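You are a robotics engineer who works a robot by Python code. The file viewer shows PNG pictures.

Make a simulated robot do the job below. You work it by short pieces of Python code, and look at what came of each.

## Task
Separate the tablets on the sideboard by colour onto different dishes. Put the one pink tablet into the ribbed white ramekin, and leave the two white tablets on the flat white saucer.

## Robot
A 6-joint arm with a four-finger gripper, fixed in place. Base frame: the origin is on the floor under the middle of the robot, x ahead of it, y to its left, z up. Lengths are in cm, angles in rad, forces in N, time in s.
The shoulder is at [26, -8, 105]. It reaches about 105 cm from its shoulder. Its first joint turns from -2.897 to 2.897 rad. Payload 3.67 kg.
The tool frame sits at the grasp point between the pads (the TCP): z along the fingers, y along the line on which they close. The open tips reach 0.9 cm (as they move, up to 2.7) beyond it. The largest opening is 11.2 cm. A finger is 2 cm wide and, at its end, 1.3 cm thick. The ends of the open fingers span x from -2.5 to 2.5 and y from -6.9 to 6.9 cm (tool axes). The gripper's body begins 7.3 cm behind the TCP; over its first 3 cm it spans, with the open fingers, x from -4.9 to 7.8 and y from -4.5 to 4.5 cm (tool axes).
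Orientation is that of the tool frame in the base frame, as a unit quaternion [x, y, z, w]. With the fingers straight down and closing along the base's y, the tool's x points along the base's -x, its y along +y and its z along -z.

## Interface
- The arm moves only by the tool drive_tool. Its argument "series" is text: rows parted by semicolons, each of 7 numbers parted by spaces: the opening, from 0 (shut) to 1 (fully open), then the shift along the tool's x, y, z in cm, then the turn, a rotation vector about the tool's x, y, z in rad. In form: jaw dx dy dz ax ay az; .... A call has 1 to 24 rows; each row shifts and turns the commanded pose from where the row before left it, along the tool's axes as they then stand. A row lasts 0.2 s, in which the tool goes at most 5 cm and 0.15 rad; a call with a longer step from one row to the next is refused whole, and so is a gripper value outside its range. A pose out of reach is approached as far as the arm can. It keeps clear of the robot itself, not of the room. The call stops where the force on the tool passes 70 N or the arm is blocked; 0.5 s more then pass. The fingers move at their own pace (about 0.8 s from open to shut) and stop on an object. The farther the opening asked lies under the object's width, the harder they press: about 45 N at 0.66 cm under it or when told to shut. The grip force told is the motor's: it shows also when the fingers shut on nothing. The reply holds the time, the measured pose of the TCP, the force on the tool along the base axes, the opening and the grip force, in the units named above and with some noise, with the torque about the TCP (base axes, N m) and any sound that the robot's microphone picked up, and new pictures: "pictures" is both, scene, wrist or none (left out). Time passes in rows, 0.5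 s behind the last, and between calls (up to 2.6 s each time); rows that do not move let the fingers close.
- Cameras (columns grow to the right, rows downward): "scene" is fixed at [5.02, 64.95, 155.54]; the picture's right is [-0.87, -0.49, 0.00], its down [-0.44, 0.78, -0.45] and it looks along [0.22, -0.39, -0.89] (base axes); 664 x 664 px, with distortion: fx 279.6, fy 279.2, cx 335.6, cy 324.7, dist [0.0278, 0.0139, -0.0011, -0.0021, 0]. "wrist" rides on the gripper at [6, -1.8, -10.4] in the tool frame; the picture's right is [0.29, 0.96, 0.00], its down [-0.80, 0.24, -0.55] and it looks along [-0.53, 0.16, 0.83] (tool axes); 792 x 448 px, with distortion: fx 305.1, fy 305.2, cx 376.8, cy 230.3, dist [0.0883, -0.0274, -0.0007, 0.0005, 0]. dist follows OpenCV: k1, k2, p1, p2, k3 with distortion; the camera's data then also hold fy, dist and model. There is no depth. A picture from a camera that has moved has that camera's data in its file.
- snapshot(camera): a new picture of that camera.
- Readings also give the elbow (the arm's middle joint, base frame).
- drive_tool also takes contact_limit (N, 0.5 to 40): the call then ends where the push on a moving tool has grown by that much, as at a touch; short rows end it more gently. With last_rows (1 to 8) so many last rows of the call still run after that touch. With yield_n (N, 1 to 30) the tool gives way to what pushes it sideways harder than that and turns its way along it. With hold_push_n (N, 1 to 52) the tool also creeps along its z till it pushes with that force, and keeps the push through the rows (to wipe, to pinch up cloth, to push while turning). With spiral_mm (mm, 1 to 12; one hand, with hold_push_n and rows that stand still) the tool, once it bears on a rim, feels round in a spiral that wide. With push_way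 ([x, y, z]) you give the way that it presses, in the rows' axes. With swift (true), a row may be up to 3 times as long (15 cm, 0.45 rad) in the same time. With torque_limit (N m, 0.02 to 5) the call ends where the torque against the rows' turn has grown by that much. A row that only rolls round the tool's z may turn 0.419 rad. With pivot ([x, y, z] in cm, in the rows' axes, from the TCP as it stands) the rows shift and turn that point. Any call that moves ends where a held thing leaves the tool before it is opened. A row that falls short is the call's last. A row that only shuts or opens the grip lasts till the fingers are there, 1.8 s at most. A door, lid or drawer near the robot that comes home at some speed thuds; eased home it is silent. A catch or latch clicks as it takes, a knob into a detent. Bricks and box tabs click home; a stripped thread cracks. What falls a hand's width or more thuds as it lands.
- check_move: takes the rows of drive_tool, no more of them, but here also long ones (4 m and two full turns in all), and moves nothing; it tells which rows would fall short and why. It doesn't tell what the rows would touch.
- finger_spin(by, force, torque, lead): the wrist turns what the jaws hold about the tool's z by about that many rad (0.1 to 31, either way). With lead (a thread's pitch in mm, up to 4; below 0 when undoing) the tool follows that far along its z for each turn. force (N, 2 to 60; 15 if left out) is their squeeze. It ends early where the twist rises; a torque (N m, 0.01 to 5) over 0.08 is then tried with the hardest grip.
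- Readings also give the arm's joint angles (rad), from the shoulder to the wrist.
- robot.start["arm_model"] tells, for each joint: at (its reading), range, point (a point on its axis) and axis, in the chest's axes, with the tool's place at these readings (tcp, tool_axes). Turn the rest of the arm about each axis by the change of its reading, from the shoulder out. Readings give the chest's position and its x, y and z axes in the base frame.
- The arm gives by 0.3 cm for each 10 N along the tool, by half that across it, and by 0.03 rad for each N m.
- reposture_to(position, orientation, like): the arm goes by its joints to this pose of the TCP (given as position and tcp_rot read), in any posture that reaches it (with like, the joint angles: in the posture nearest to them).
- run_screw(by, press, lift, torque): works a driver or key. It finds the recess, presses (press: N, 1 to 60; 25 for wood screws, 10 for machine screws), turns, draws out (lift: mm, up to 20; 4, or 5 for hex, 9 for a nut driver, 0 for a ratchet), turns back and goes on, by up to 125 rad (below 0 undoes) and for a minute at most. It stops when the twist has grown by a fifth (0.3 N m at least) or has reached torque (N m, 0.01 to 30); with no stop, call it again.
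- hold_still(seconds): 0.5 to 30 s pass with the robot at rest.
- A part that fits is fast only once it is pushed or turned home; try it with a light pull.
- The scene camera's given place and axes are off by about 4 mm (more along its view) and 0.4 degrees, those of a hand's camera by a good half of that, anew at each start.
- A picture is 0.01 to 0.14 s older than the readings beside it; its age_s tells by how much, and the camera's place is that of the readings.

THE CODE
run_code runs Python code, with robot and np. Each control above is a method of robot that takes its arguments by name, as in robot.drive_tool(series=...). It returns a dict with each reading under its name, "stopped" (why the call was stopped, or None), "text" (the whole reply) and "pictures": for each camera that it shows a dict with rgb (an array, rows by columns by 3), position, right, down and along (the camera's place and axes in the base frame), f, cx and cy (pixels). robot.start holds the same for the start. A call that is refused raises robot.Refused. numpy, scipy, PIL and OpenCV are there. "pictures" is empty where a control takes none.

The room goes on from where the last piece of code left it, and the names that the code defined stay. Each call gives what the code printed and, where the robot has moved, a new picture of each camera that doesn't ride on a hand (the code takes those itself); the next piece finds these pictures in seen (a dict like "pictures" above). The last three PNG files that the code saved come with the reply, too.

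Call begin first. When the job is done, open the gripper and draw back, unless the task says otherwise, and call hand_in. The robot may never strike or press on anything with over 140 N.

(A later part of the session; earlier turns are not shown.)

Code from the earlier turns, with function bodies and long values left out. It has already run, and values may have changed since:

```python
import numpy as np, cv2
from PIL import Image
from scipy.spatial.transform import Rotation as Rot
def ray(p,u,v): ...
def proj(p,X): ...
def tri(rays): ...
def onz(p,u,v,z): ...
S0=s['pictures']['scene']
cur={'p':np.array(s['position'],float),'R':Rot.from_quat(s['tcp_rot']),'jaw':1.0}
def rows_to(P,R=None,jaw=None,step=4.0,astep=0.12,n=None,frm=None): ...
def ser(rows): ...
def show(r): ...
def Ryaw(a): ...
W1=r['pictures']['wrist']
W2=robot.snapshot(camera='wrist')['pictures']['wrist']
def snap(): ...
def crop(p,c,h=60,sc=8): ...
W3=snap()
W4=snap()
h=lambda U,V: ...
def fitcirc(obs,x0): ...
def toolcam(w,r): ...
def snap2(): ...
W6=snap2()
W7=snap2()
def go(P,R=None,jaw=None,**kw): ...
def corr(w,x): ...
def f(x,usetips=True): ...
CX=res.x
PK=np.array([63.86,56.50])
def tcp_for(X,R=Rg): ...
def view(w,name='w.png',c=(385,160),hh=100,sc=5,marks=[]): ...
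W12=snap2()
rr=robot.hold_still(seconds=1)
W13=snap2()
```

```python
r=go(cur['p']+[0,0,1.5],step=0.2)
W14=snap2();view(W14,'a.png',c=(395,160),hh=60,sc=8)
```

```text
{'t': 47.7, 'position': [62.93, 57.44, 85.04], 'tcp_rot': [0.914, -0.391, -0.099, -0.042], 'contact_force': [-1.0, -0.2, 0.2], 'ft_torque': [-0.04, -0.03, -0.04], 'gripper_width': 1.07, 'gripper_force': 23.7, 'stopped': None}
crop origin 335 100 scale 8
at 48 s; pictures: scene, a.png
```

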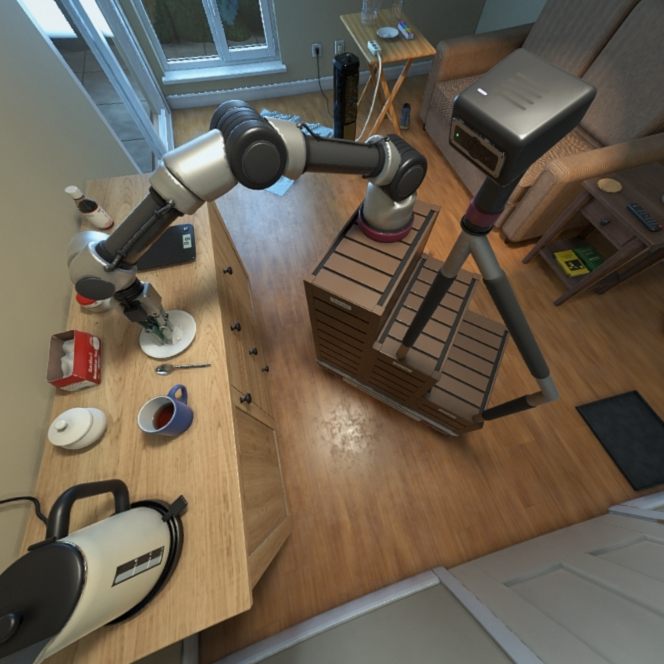

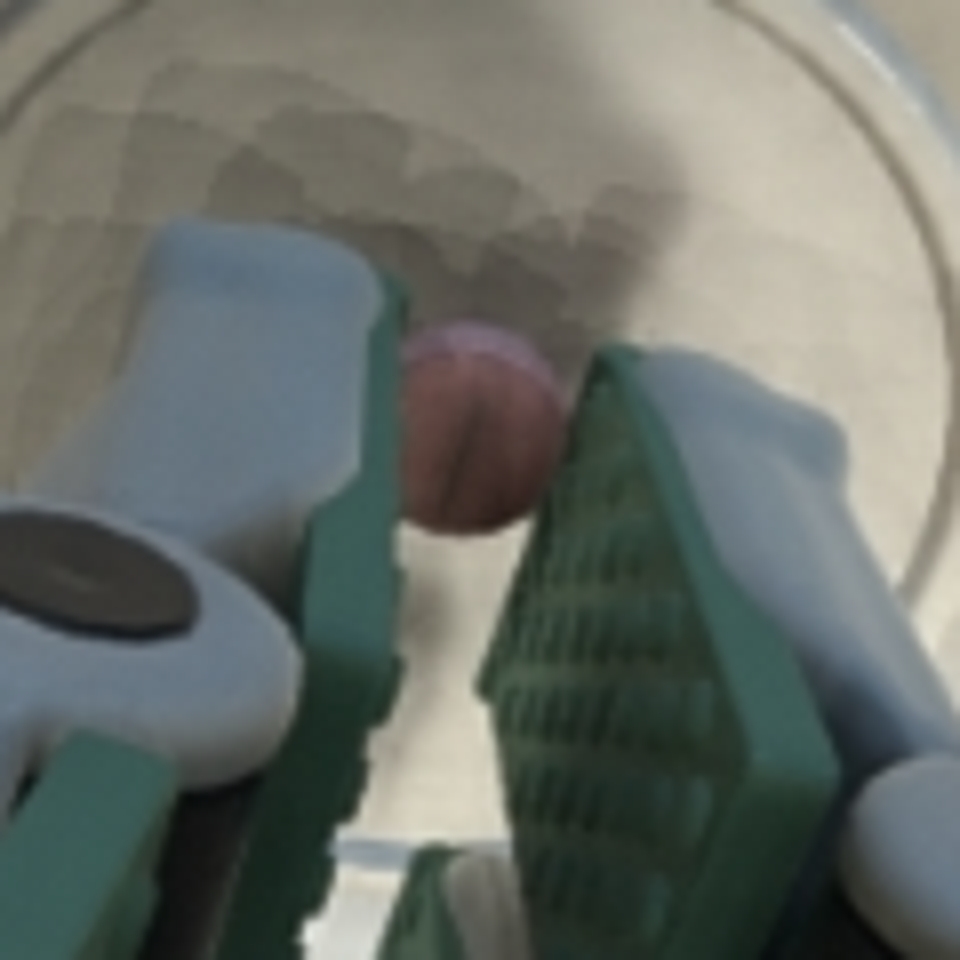

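```python
c=lambda w:corr(w,CX)
print('ram rim',fitcirc([(c(W1),[(595,415),(535,475)]),(c(W2),[(248,462),(345,388),(400,585)]),(c(W4),[(4,440),(95,370),(331,495),(225,593)]),(c(W6),[(533,285),(655,168),(797,300),(715,423)]),(c(W7),[(130,246),(231,140),(180,0),(0,213)]),(c(W3),[(744,510),(650,605)])],[80,54,84,4]))
print('ram inner bottom',fitcirc([(c(W1),[(473,370),(530,436),(580,400)]),(c(W2),[(335,425),(440,518)]),(c(W4),[(133,410),(200,490),(270,518)]),(c(W6),[(580,260),(772,280),(720,360)]),(c(W7),[(20,80),(110,160),(190,195)])],[79,53,81,3.5]))
Rr=Ryaw(0.86)*Rot.from_rotvec([0,-0.21,0])
go(tcp_for([*PK,84.0]),step=0.5)
go(tcp_for([63.3,57,84.0],Rr),Rr,astep=0.08)
W15=snap2();Image.fromarray(W15['rgb']).resize((1584,896),Image.BICUBIC).save('wf.png')
for z in (87.5,80.5):
    print(robot.check_move(series=ser(rows_to(tcp_for([78.6,52.4,z],Rr),Rr)))['text'])
```

```text
ram rim (array([79.34, 53.03, 83.99,  4.65]), np.float64(0.44))
ram inner bottom (array([79.35, 53.05, 80.79,  3.55]), np.float64(0.8))
{'t': 49.4, 'position': [63.02, 57.48, 86.87], 'tcp_rot': [0.914, -0.391, -0.099, -0.042], 'contact_force': [-0.8, -0.1, 0.2], 'ft_torque': [0.01, 0.01, -0.01], 'gripper_width': 1.07, 'gripper_force': 23.7, 'stopped': None}
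{'t': 53.7, 'position': [64.18, 57.96, 86.81], 'tcp_rot': [-0.415, 0.904, 0.046, 0.093], 'contact_force': [-0.6, -0.8, -0.4], 'ft_torque': [0.0, -0.01, -0.02], 'gripper_width': 1.07, 'gripper_force': 23.3, 'stopped': None}
every row is in reach
every row is in reach
at 54 s; pictures: scene, wf.png
```

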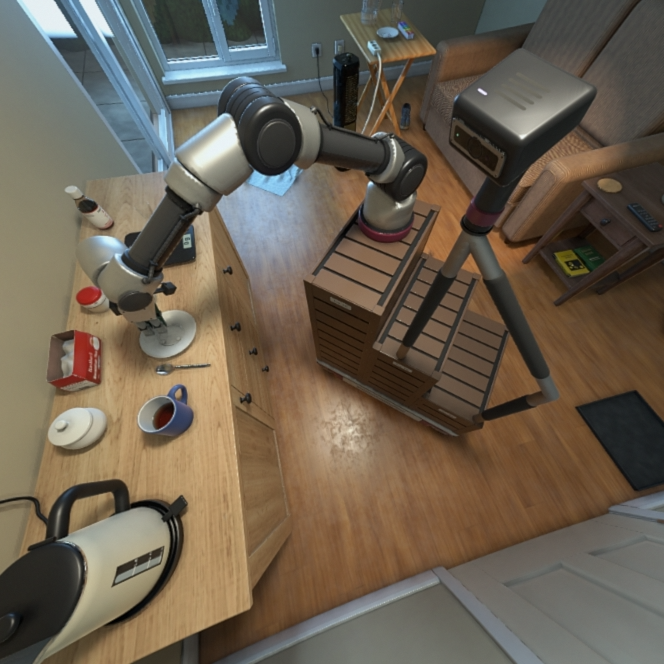

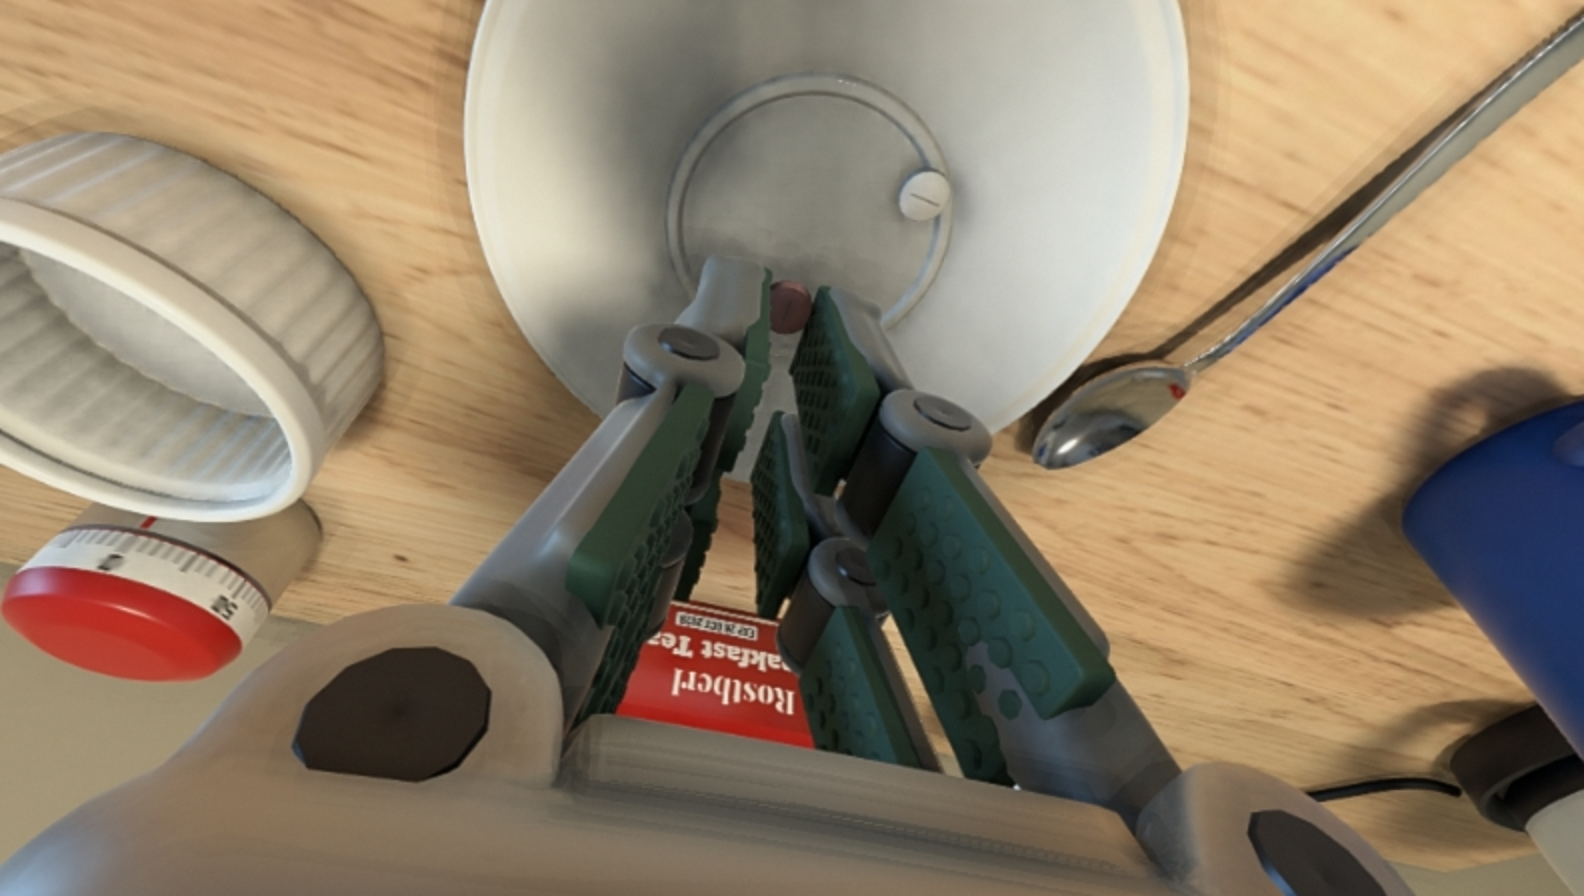

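```python
go(tcp_for([63.3,57,87.0],Rr),step=0.8)
go(tcp_for([73,55.5,87.0],Rr),step=1.0);W16=snap2()
RC=np.array([79.33,53.03])
def tcp_tip(X,R): return np.array(X,float)-R.apply([0,0,2.65])
go(tcp_tip([*RC,87.0],Rr),step=1.0);W17=snap2()
for i,w in enumerate([W16,W17]):
    Image.fromarray(w['rgb']).resize((1584,896),Image.BICUBIC).save(f'w{i}.png')
```

```text
{'t': 55.6, 'position': [64.1, 58.0, 89.8], 'tcp_rot': [-0.416, 0.903, 0.046, 0.094], 'contact_force': [0.3, 0.4, 0.0], 'ft_torque': [-0.03, 0.02, 0.03], 'gripper_width': 1.07, 'gripper_force': 23.5, 'stopped': None}
{'t': 58.0, 'position': [73.84, 56.59, 89.88], 'tcp_rot': [-0.416, 0.903, 0.046, 0.094], 'contact_force': [-0.2, -0.2, 0.1], 'ft_torque': [-0.01, 0.01, 0.02], 'gripper_width': 1.07, 'gripper_force': 23.5, 'stopped': None}
{'t': 60.4, 'position': [79.08, 52.64, 89.47], 'tcp_rot': [-0.416, 0.903, 0.046, 0.094], 'contact_force': [-0.8, -0.2, -0.3], 'ft_torque': [-0.02, -0.03, 0.0], 'gripper_width': 1.07, 'gripper_force': 23.1, 'stopped': None}
at 61 s; pictures: scene, w0.png, w1.png
```

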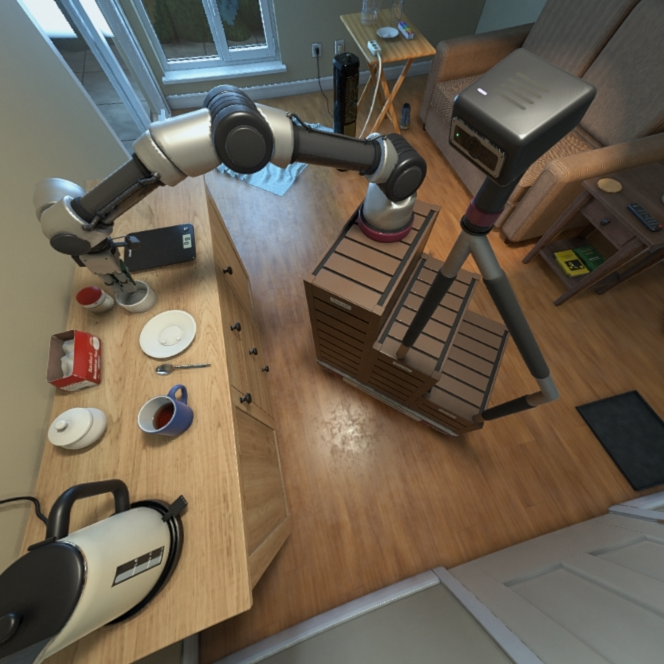

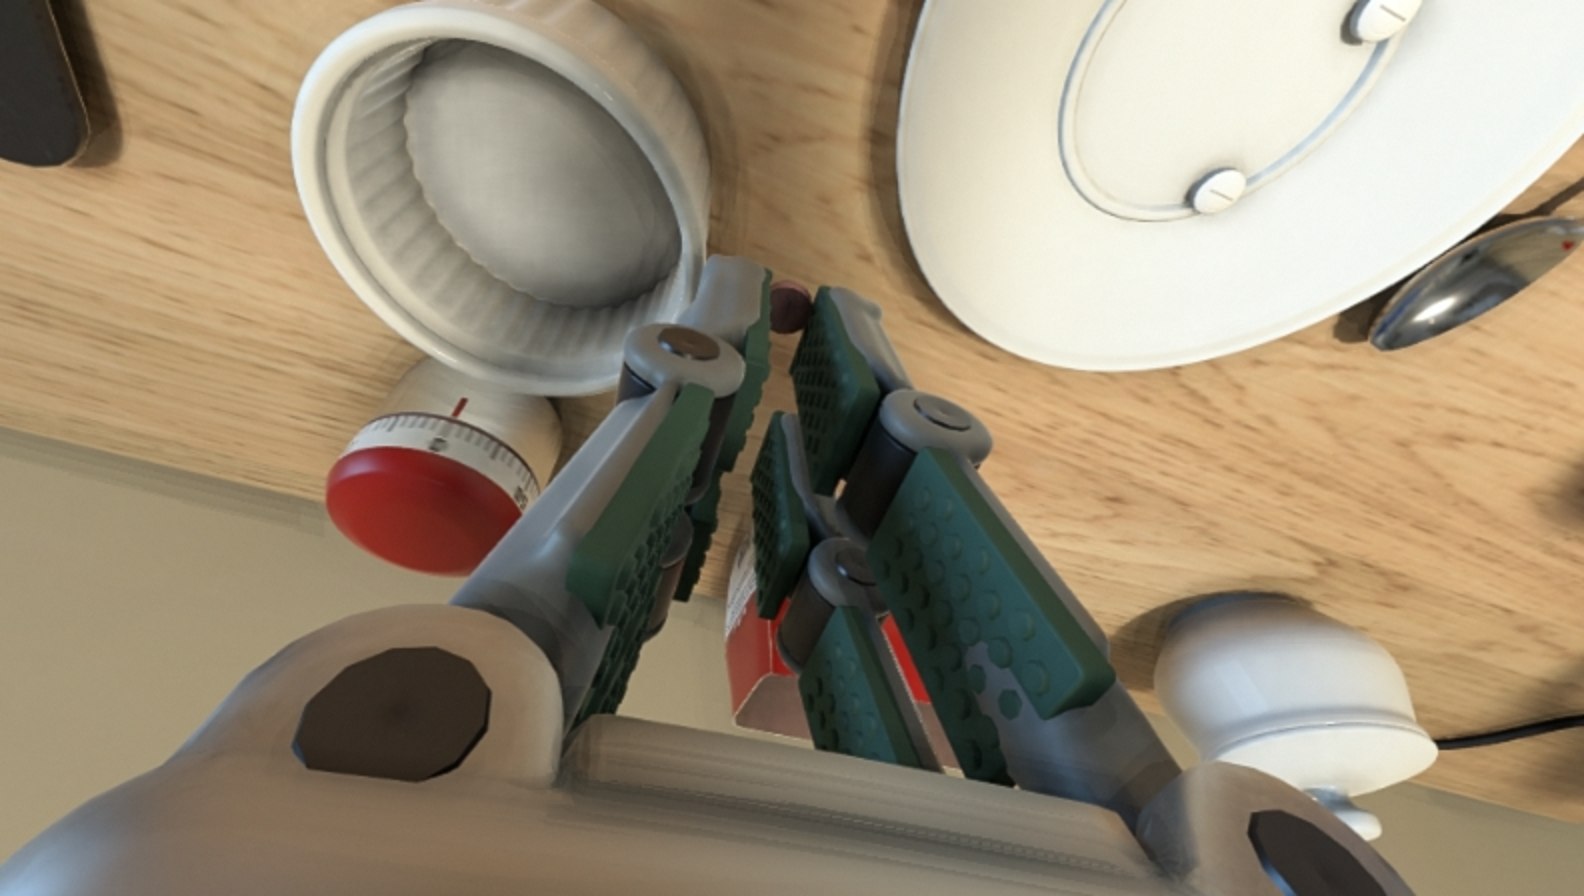

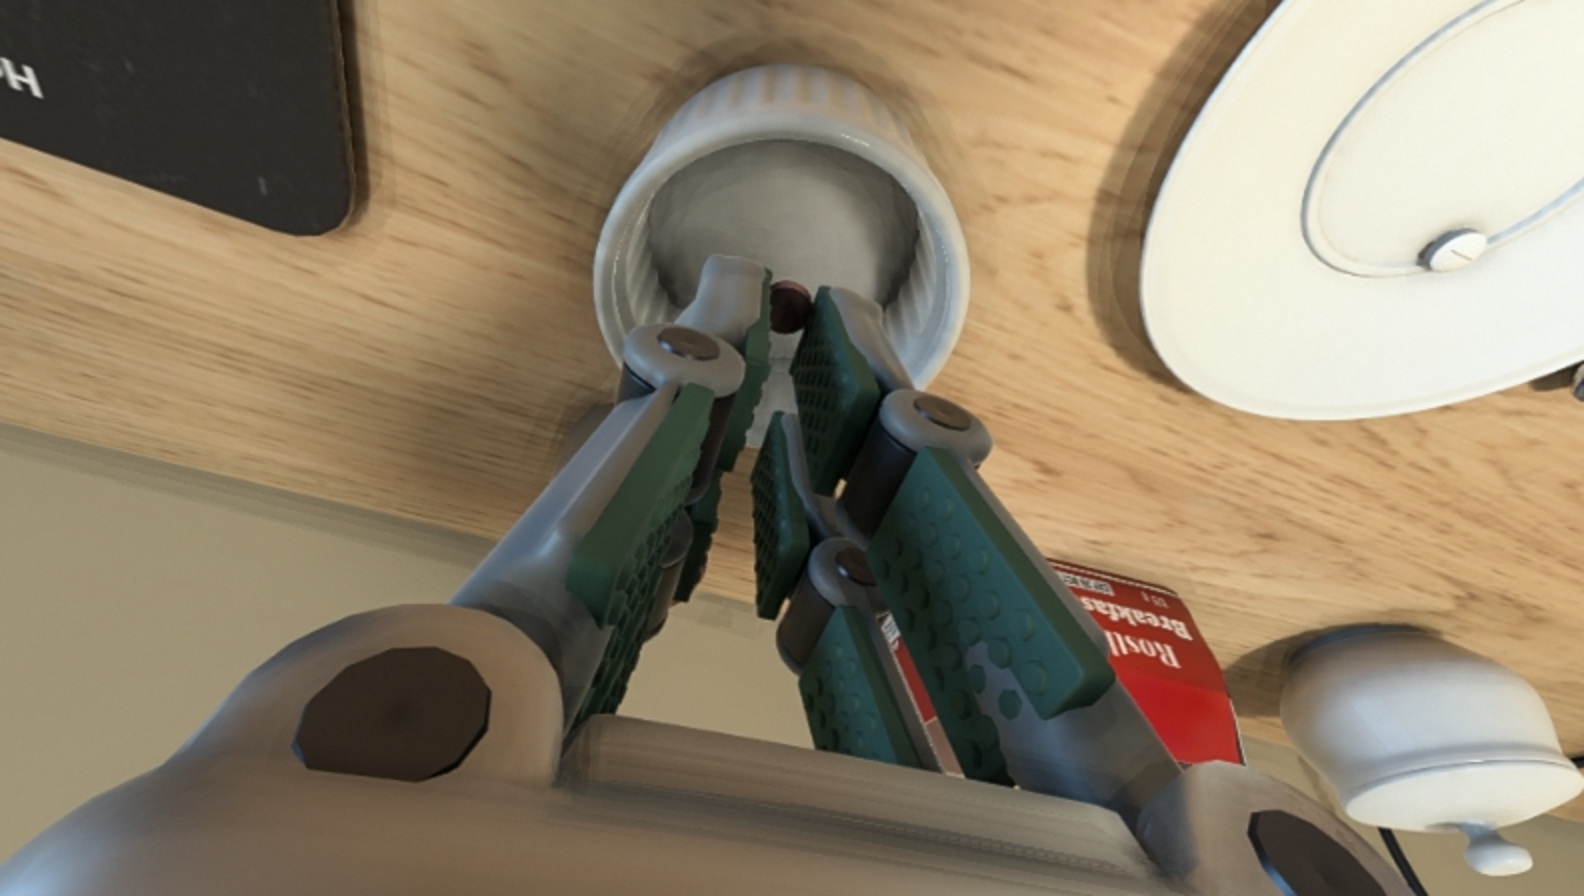

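```python
print('rim outer',fitcirc([(c(W16),[(291,140),(330,50),(400,5),(330,265),(420,352),(560,396)]),(c(W17),[(594,280),(970,280),(625,187),(935,378),(615,360),(940,187)]),(c(W15),[(215,521),(100,503),(0,462),(0,198)]),(c(W6),[(533,285),(655,168),(797,300),(715,423)])],[80,54,84,4]))
print('rim inner',fitcirc([(c(W16),[(440,38),(560,75),(650,165),(680,240),(326,140)]),(c(W17),[(790,139),(700,160),(880,168)]),(c(W15),[(0,241),(150,303),(260,400),(292,460)])],[80,54,84,4]))
print('floor',fitcirc([(c(W16),[(406,120),(420,185),(470,255),(530,295),(590,306),(650,288),(420,60)]),(c(W17),[(648,230),(665,290),(920,235),(900,290),(775,358)]),(c(W15),[(30,275),(100,345),(180,392),(260,416)])],[79,53,81,3.5]))
```

```text
rim outer (array([79.25, 53.08, 84.21,  4.64]), np.float64(0.49))
rim inner (array([79.23, 52.98, 84.13,  3.96]), np.float64(0.11))
floor (array([79.26, 53.11, 80.52,  3.86]), np.float64(0.11))
at 61 s; pictures: none, as the robot has not moved
```

```python
Rr2=Ryaw(0.86)*Rot.from_rotvec([0,-0.165,0])
RC=np.array([79.25,53.05])+0.3*np.array([np.cos(0.86),np.sin(0.86)])
go(tcp_tip([*RC,85.5],Rr2),Rr2,step=0.5)
r=go(tcp_tip([*RC,82.4],Rr2),step=0.3,contact_limit=2.5)
W18=snap2();Image.fromarray(W18['rgb']).resize((1584,896),Image.BICUBIC).save('wf.png')
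```

```text
{'t': 62.1, 'position': [79.13, 52.8, 88.06], 'tcp_rot': [-0.417, 0.905, 0.038, 0.078], 'contact_force': [-0.3, 0.1, -0.4], 'ft_torque': [0.01, 0.02, 0.02], 'gripper_width': 1.07, 'gripper_force': 23.9, 'stopped': None}
{'t': 64.8, 'position': [79.09, 52.91, 84.84], 'tcp_rot': [-0.417, 0.905, 0.038, 0.078], 'contact_force': [-0.6, 0.9, 0.2], 'ft_torque': [0.04, 0.04, 0.0], 'gripper_width': 1.07, 'gripper_force': 23.3, 'stopped': None}
at 65 s; pictures: scene, wf.png
```

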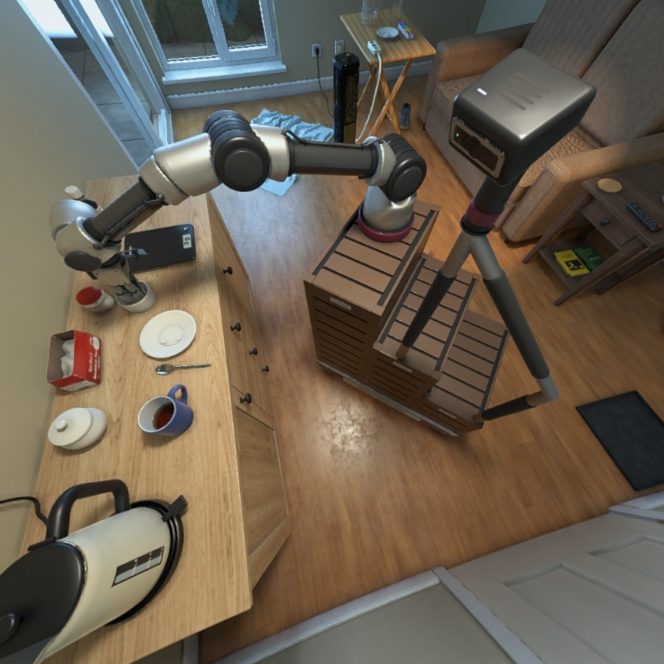

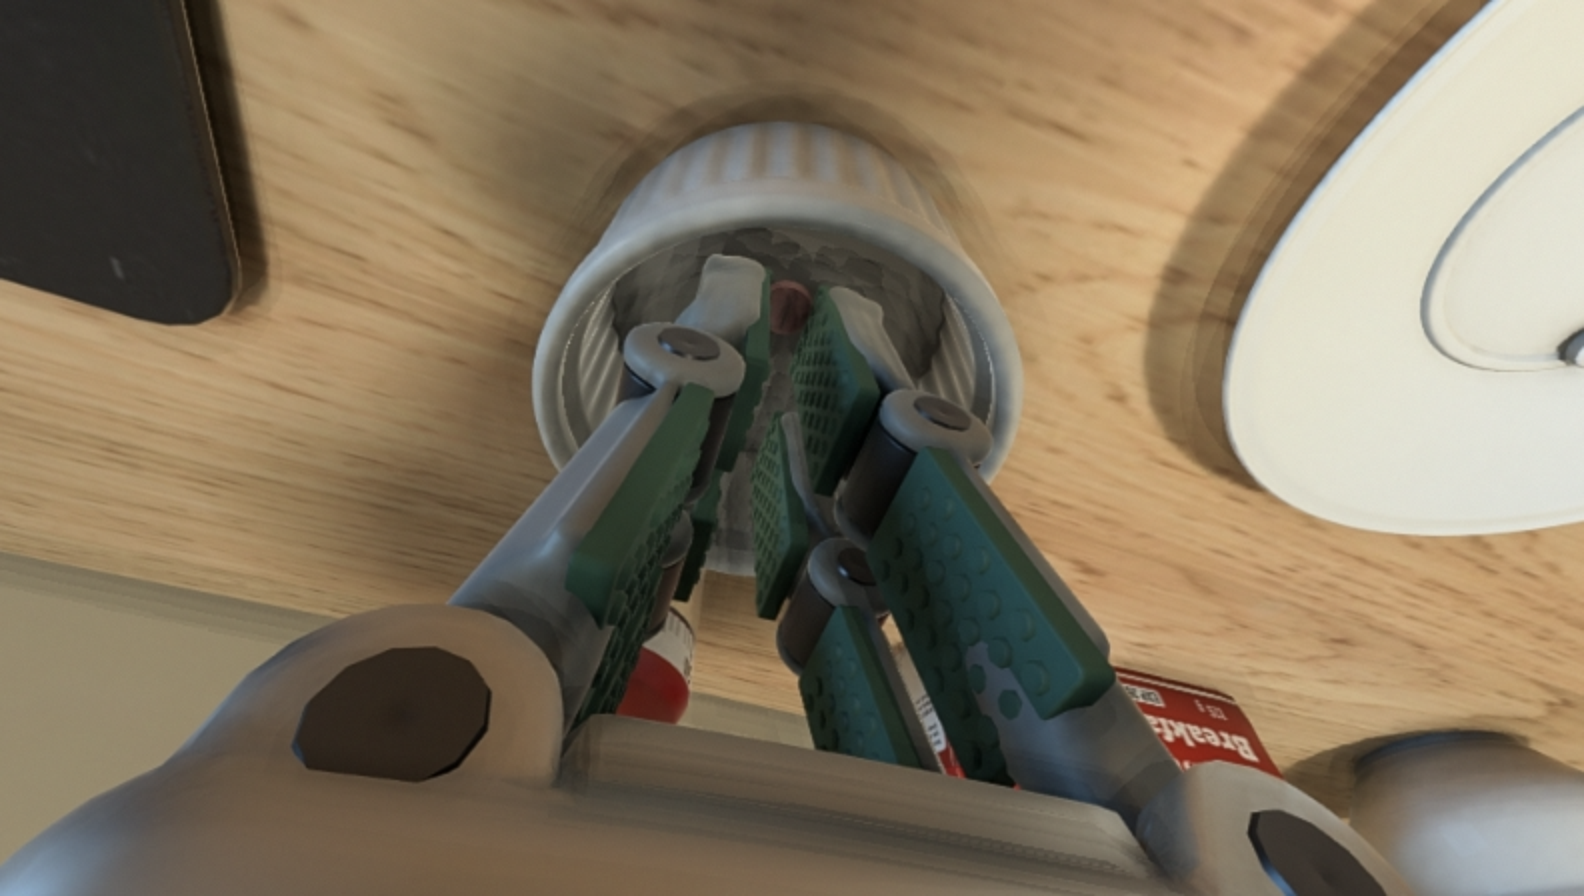

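```python
r=go(tcp_tip([*RC,80.4],Rr2),step=0.1,contact_limit=2.5)
rr=robot.hold_still(seconds=1);print('   ',rr['mean force'],rr['position'],rr['ft_torque'],rr['gripper_width'])
W19=snap2();Image.fromarray(W19['rgb']).resize((1584,896),Image.BICUBIC).save('wf.png')
```

```text
t: 68.3
position: [79.16, 52.9, 83.86]
tcp_rot: [-0.417, 0.905, 0.038, 0.078]
contact_force: [0.2, -1.0, 0.2]
ft_torque: [-0.01, -0.06, 0.02]
gripper_width: 1.07
gripper_force: 23.4
joint angles: [-0.942, 1.143, 0.0, 0.843, -0.012, 0.983, 0.084]
elbow: [49.78, 24.75, 118.93]
joints allow a turn about the tool's z of: [2.793, -2.967]
chest position: [26.11, 0.1, 104.94]
chest axes: [[1.0, 0.0, -0.0016], [0.0, 1.0, -0.0014], [0.0016, 0.0014, 1.0]]
stopped in row 12: the force on the tool changed by as much as was asked; the commanded pose now lies on the row's line, as far along as the tool got
{'t': 68.3, 'position': [79.16, 52.9, 83.86], 'tcp_rot': [-0.417, 0.905, 0.038, 0.078], 'contact_force': [0.2, -1.0, 0.2], 'ft_torque': [-0.01, -0.06, 0.02], 'gripper_width': 1.07, 'gripper_force': 23.4, 'stopped': "stopped in row 12: the force on the tool changed by as much as was asked; the commanded pose now lies on the row's line, as far along as the tool got"}
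    [-0.03, -0.1, 0.31] [79.16, 52.91, 83.87] [0.01, -0.02, 0.04] 1.07
at 70 s; pictures: scene, wf.png
```

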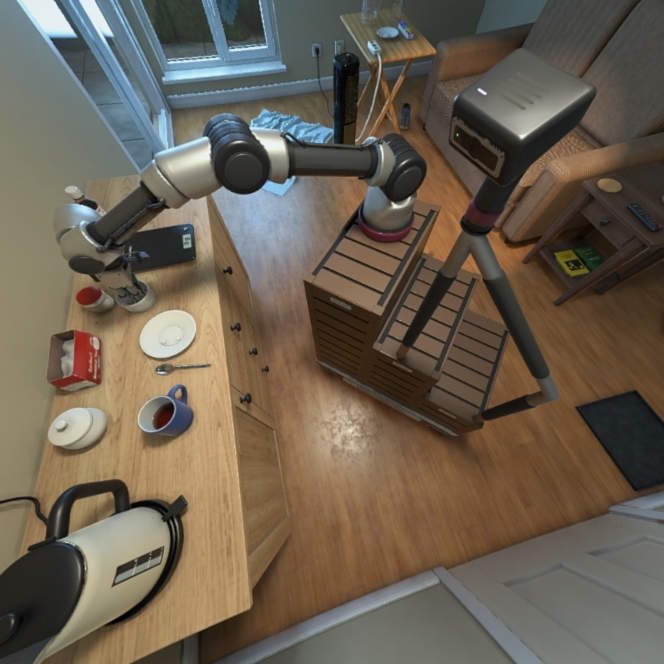

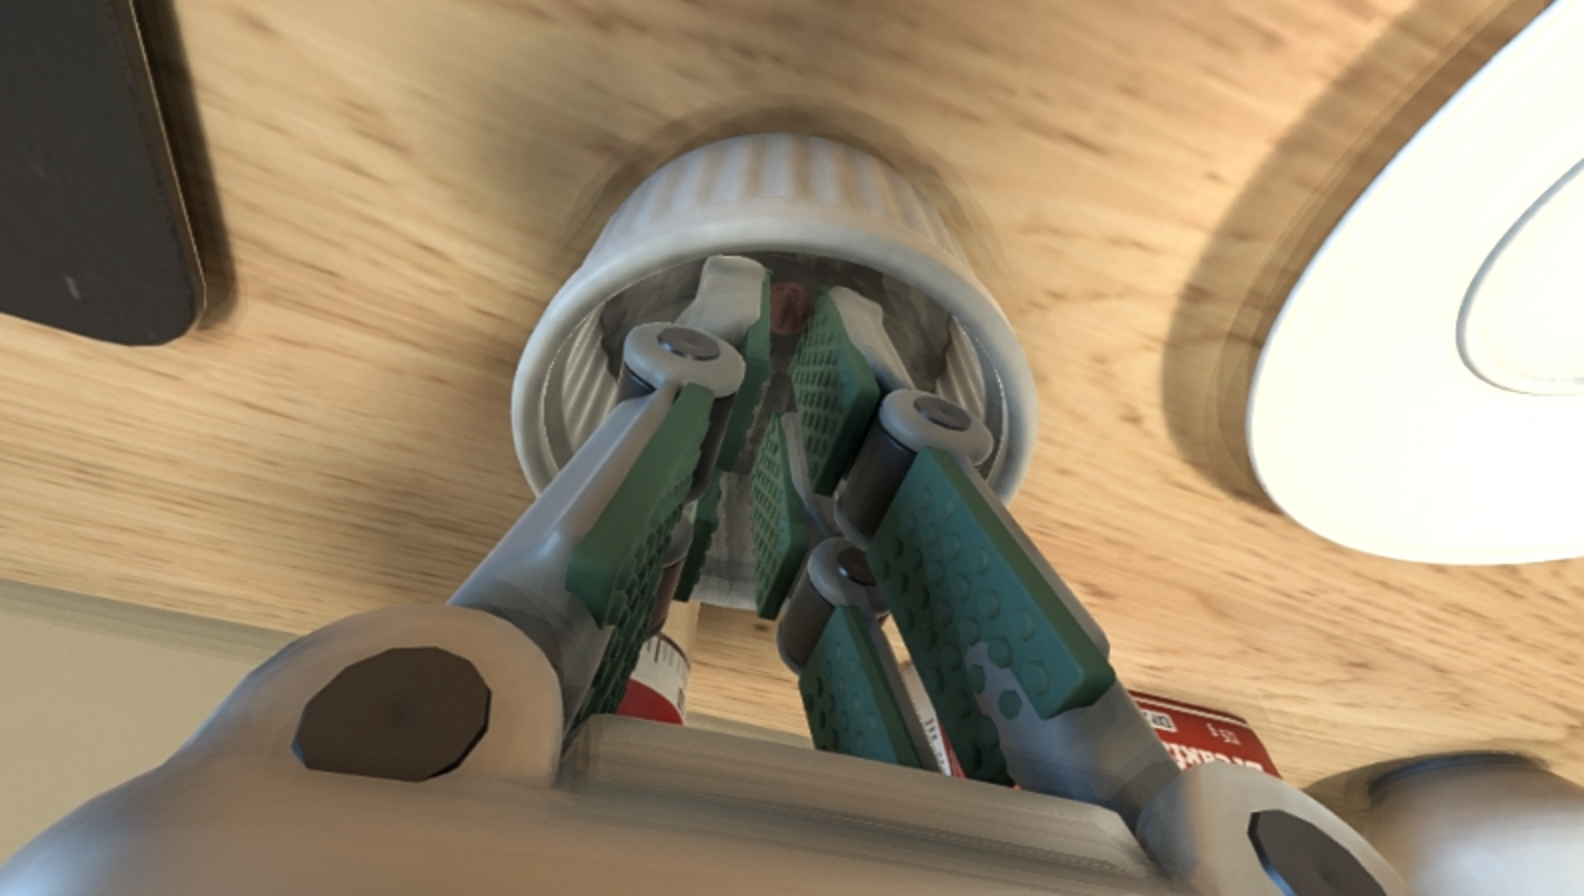

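```python
cur['R']=Rr2
go(cur['p']+[0,0,0.05],jaw=0.15,n=1)
W20=snap2();view(W20,'a.png',c=(395,160),hh=60,sc=8)
go(cur['p']+[0,0,1.5],step=0.25)
W21=snap2();view(W21,'b.png',c=(395,160),hh=60,sc=8)
go(cur['p']+[0,0,6],step=0.7)
W22=snap2();Image.fromarray(W22['rgb']).resize((1584,896),Image.BICUBIC).save('wf.png')
```

```text
{'t': 70.7, 'position': [79.13, 52.93, 83.85], 'tcp_rot': [-0.417, 0.905, 0.035, 0.076], 'contact_force': [0.4, 0.4, 1.7], 'ft_torque': [0.03, 0.02, -0.02], 'gripper_width': 1.66, 'gripper_force': 0.1, 'stopped': None}
crop origin 335 100 scale 8
{'t': 72.8, 'position': [79.15, 52.98, 85.4], 'tcp_rot': [-0.417, 0.905, 0.035, 0.076], 'contact_force': [-0.6, 0.0, -0.1], 'ft_torque': [-0.03, 0.0, 0.01], 'gripper_width': 1.66, 'gripper_force': 0.0, 'stopped': None}
crop origin 335 100 scale 8
{'t': 75.7, 'position': [79.17, 52.96, 91.38], 'tcp_rot': [-0.417, 0.905, 0.035, 0.076], 'contact_force': [0.2, -0.2, 0.5], 'ft_torque': [-0.03, -0.02, -0.02], 'gripper_width': 1.66, 'gripper_force': 0.2, 'stopped': None}
at 76 s; pictures: scene, a.png, b.png, wf.png
```

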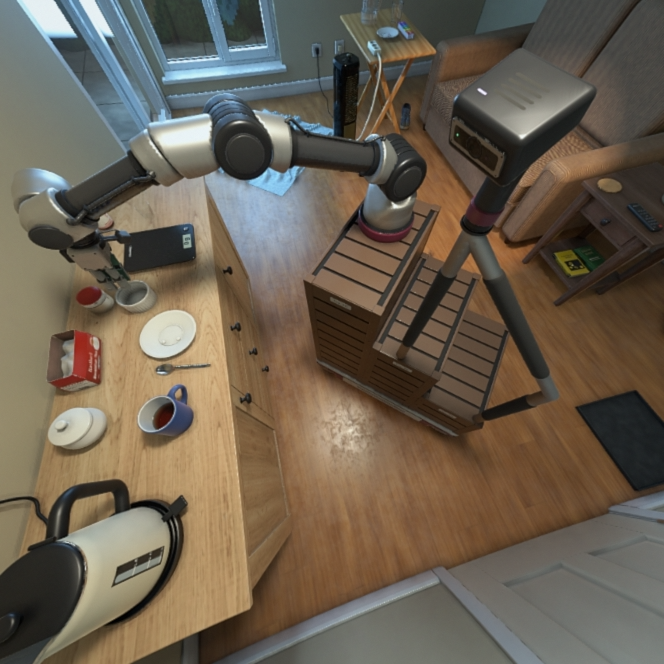

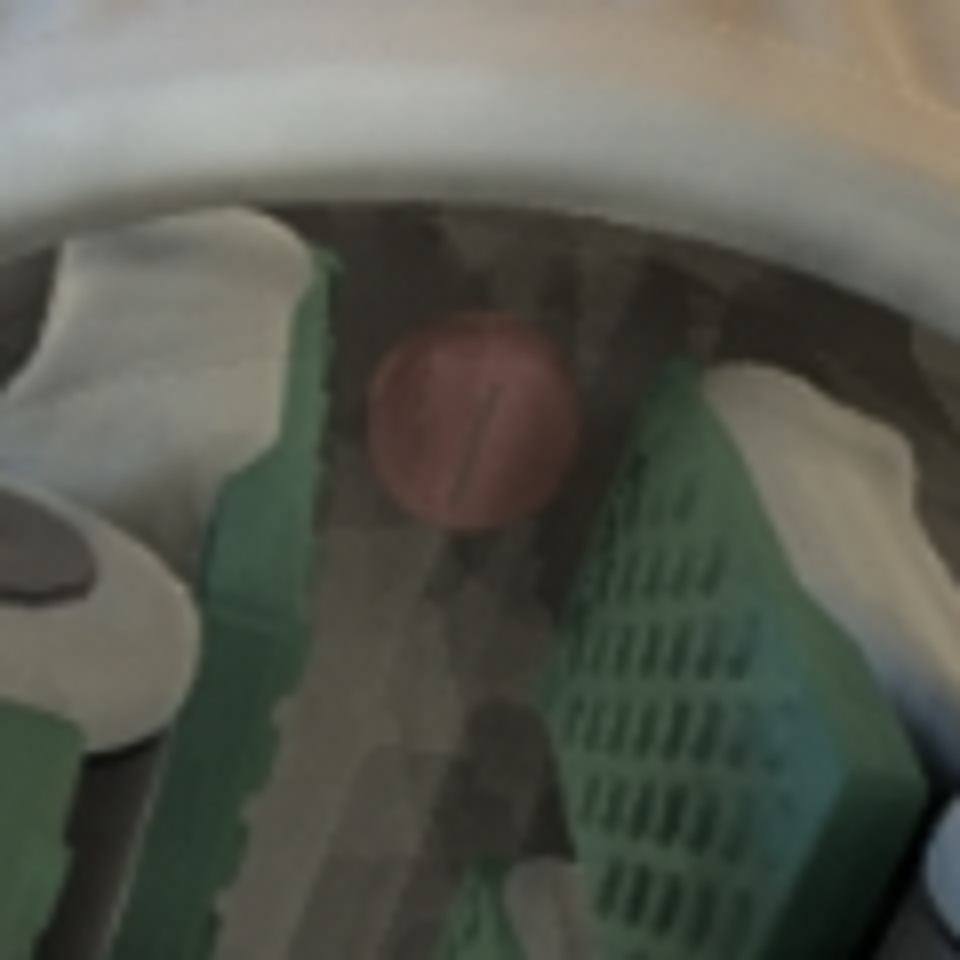

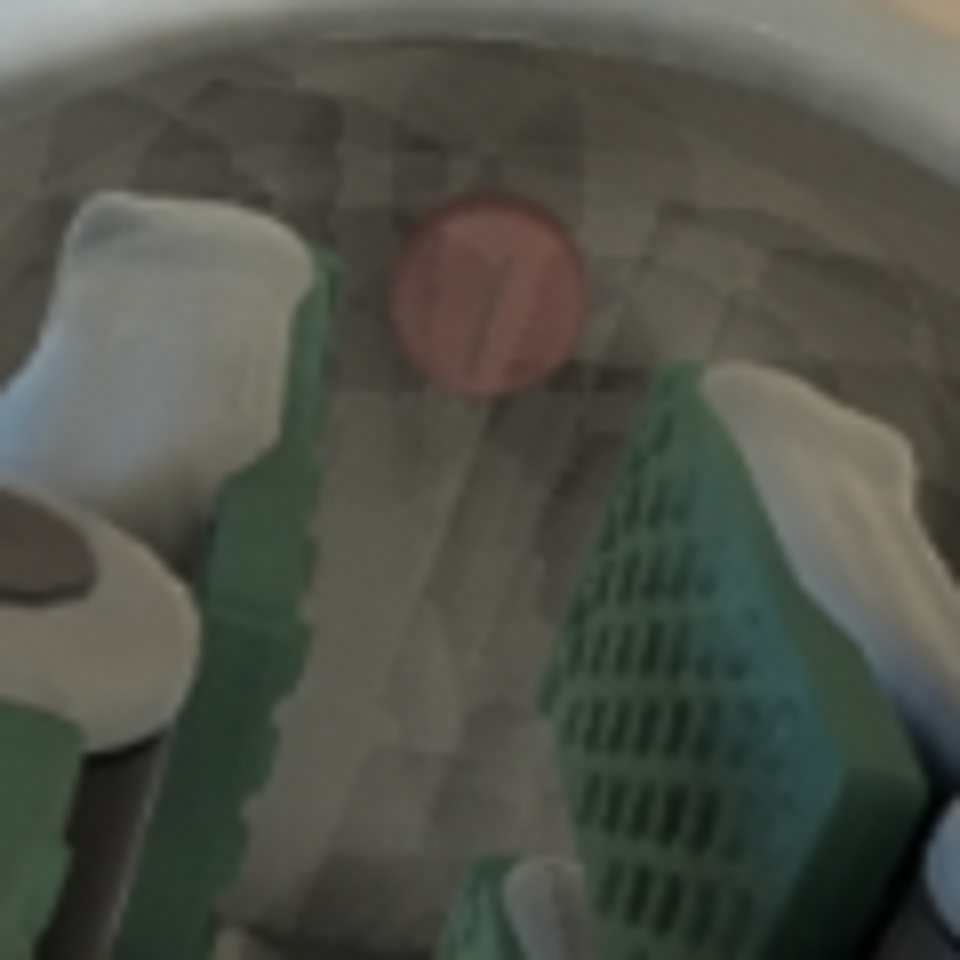

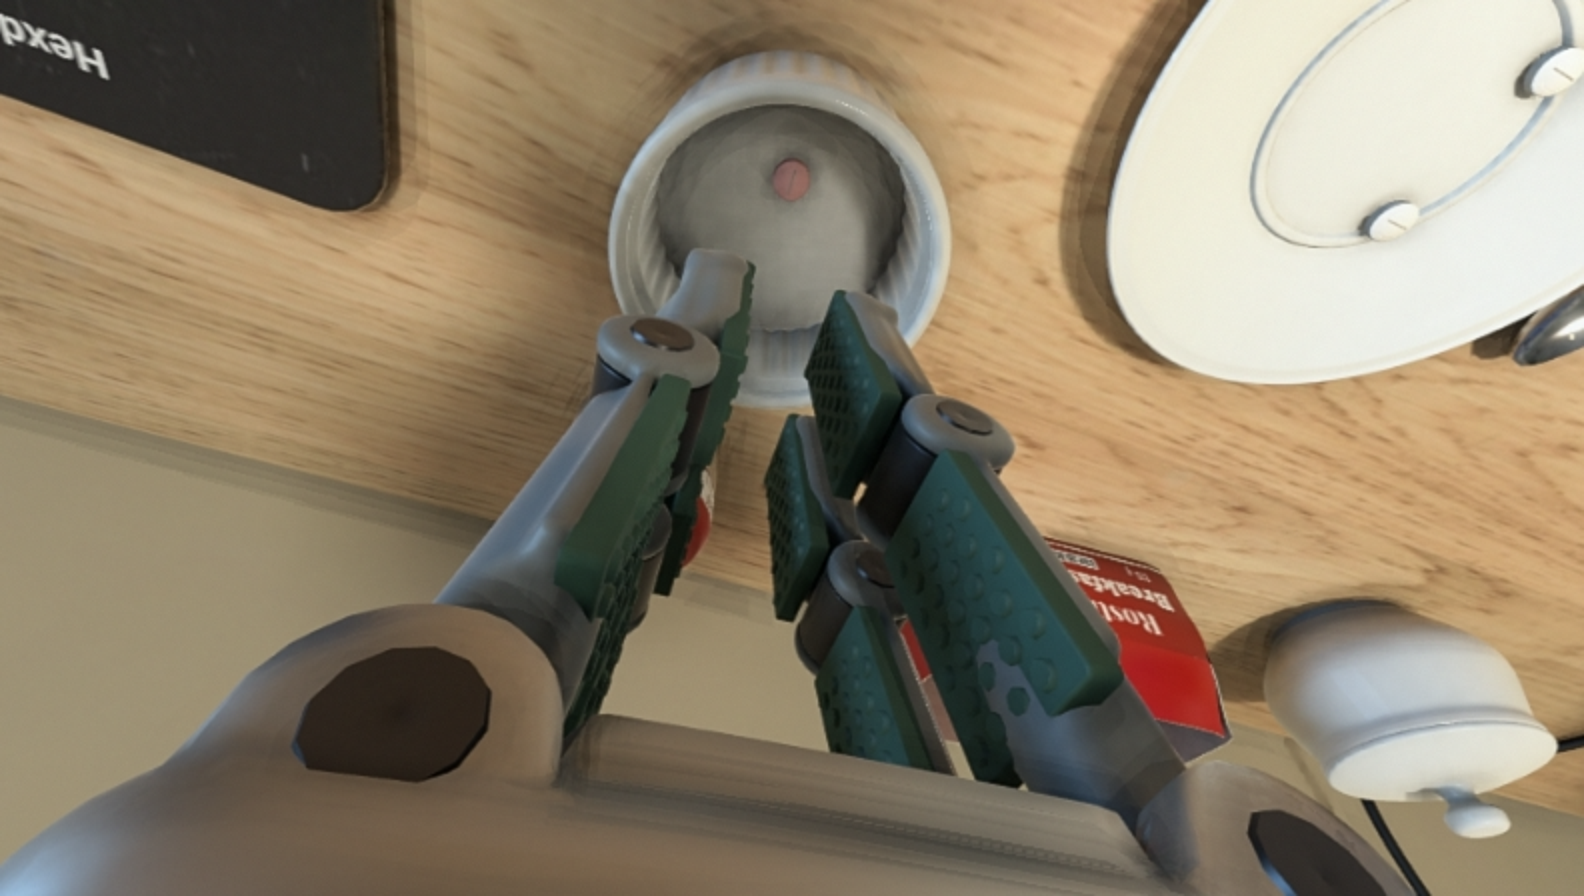

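```python
go([72,55,101],Rr2,step=2)
go([72,55,101],jaw=1.0,n=1)
W23=snap2();Image.fromarray(W23['rgb']).resize((1584,896),Image.BICUBIC).save('wf.png')
go([55,33,112],Ryaw(0.86),step=3)
robot.hold_still(seconds=1)
S1=robot.snapshot(camera='scene')['pictures']['scene']
a=np.hstack([S0['rgb'][240:460,30:230],S1['rgb'][240:460,30:230]])
Image.fromarray(a).resize((1600,880),Image.BICUBIC).save('cmp.png')
```

```text
{'t': 78.0, 'position': [71.98, 55.01, 101.23], 'tcp_rot': [-0.417, 0.905, 0.034, 0.077], 'contact_force': [-0.1, -1.0, 0.0], 'ft_torque': [0.03, 0.03, -0.01], 'gripper_width': 1.66, 'gripper_force': 0.1, 'stopped': None}
{'t': 79.3, 'position': [71.94, 55.04, 101.2], 'tcp_rot': [-0.418, 0.905, 0.035, 0.077], 'contact_force': [0.6, -0.9, 0.7], 'ft_torque': [0.0, -0.01, -0.02], 'gripper_width': 11.23, 'gripper_force': 0.0, 'stopped': None}
{'t': 82.5, 'position': [55.09, 32.75, 112.01], 'tcp_rot': [-0.418, 0.908, 0.001, 0.001], 'contact_force': [-0.2, -0.9, -0.5], 'ft_torque': [0.01, 0.01, -0.03], 'gripper_width': 11.23, 'gripper_force': 0.1, 'stopped': None}
at 84 s; pictures: scene, wf.png, cmp.png
```

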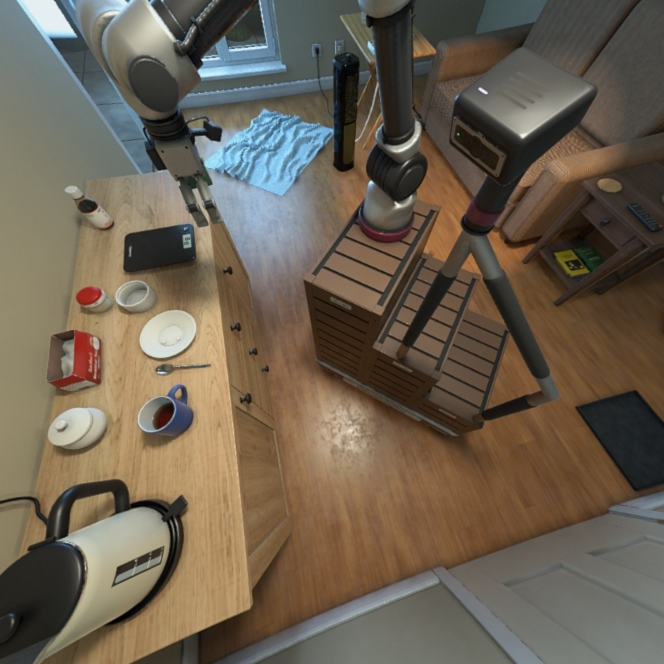

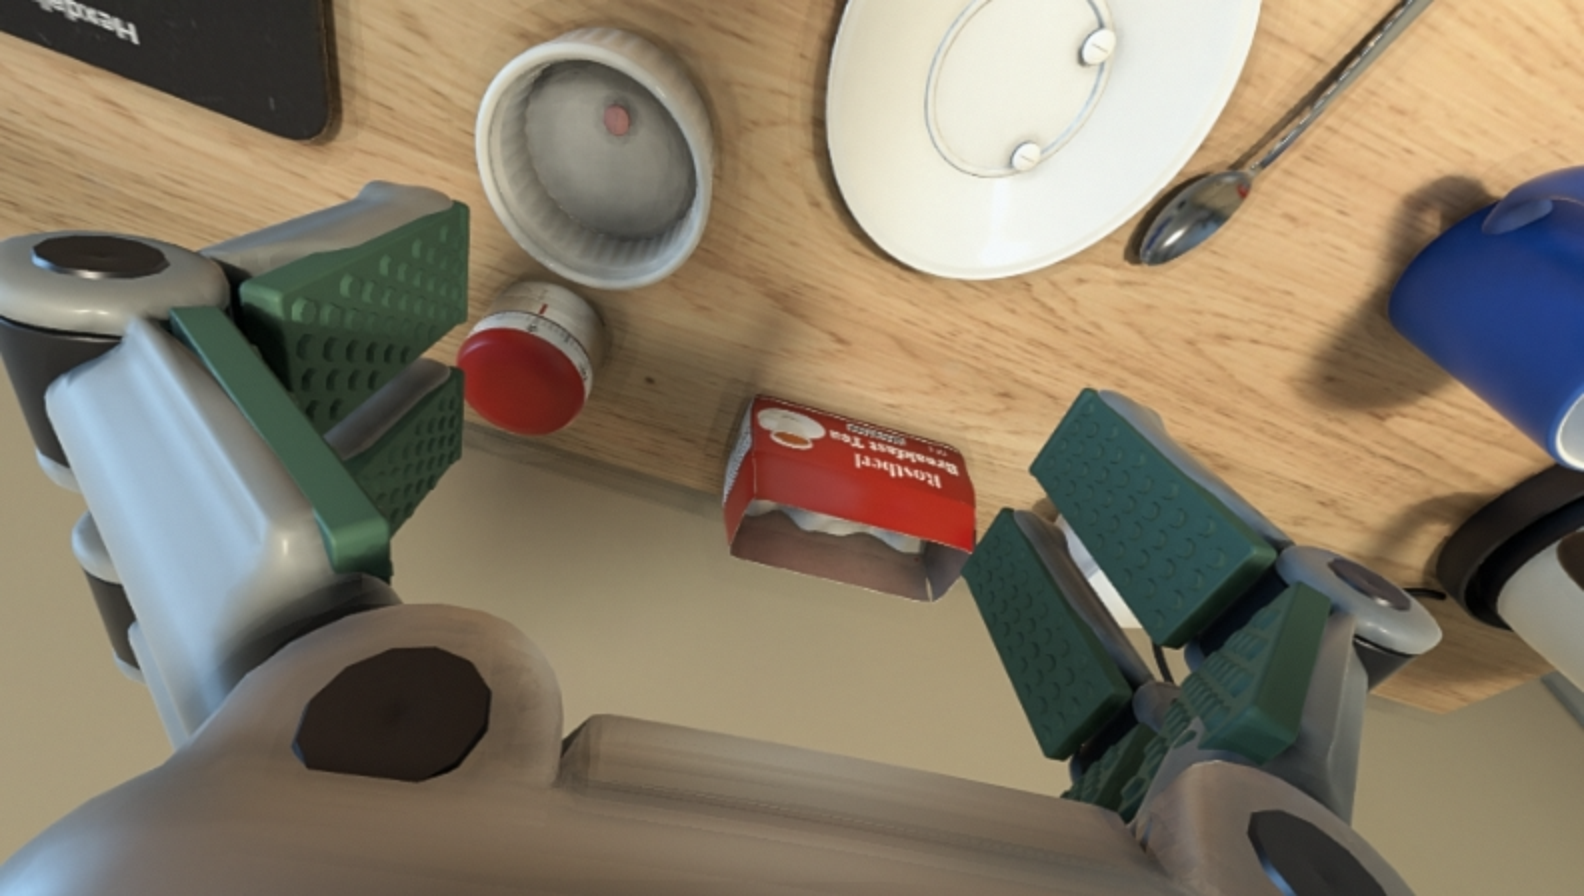

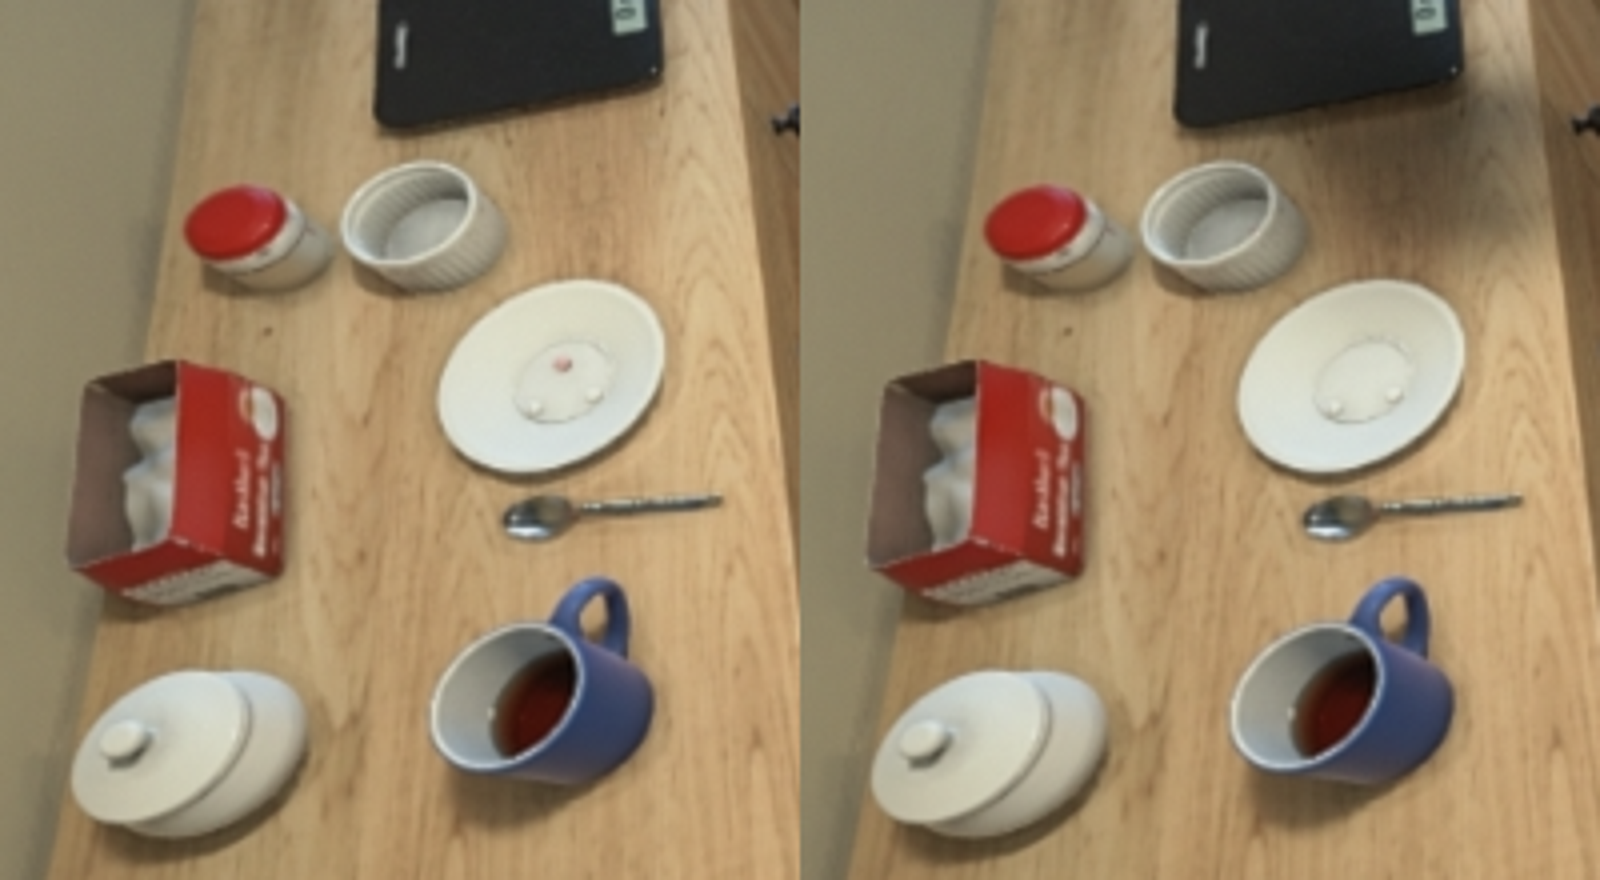

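Request:
hand_in()

```text
Handed in.
```

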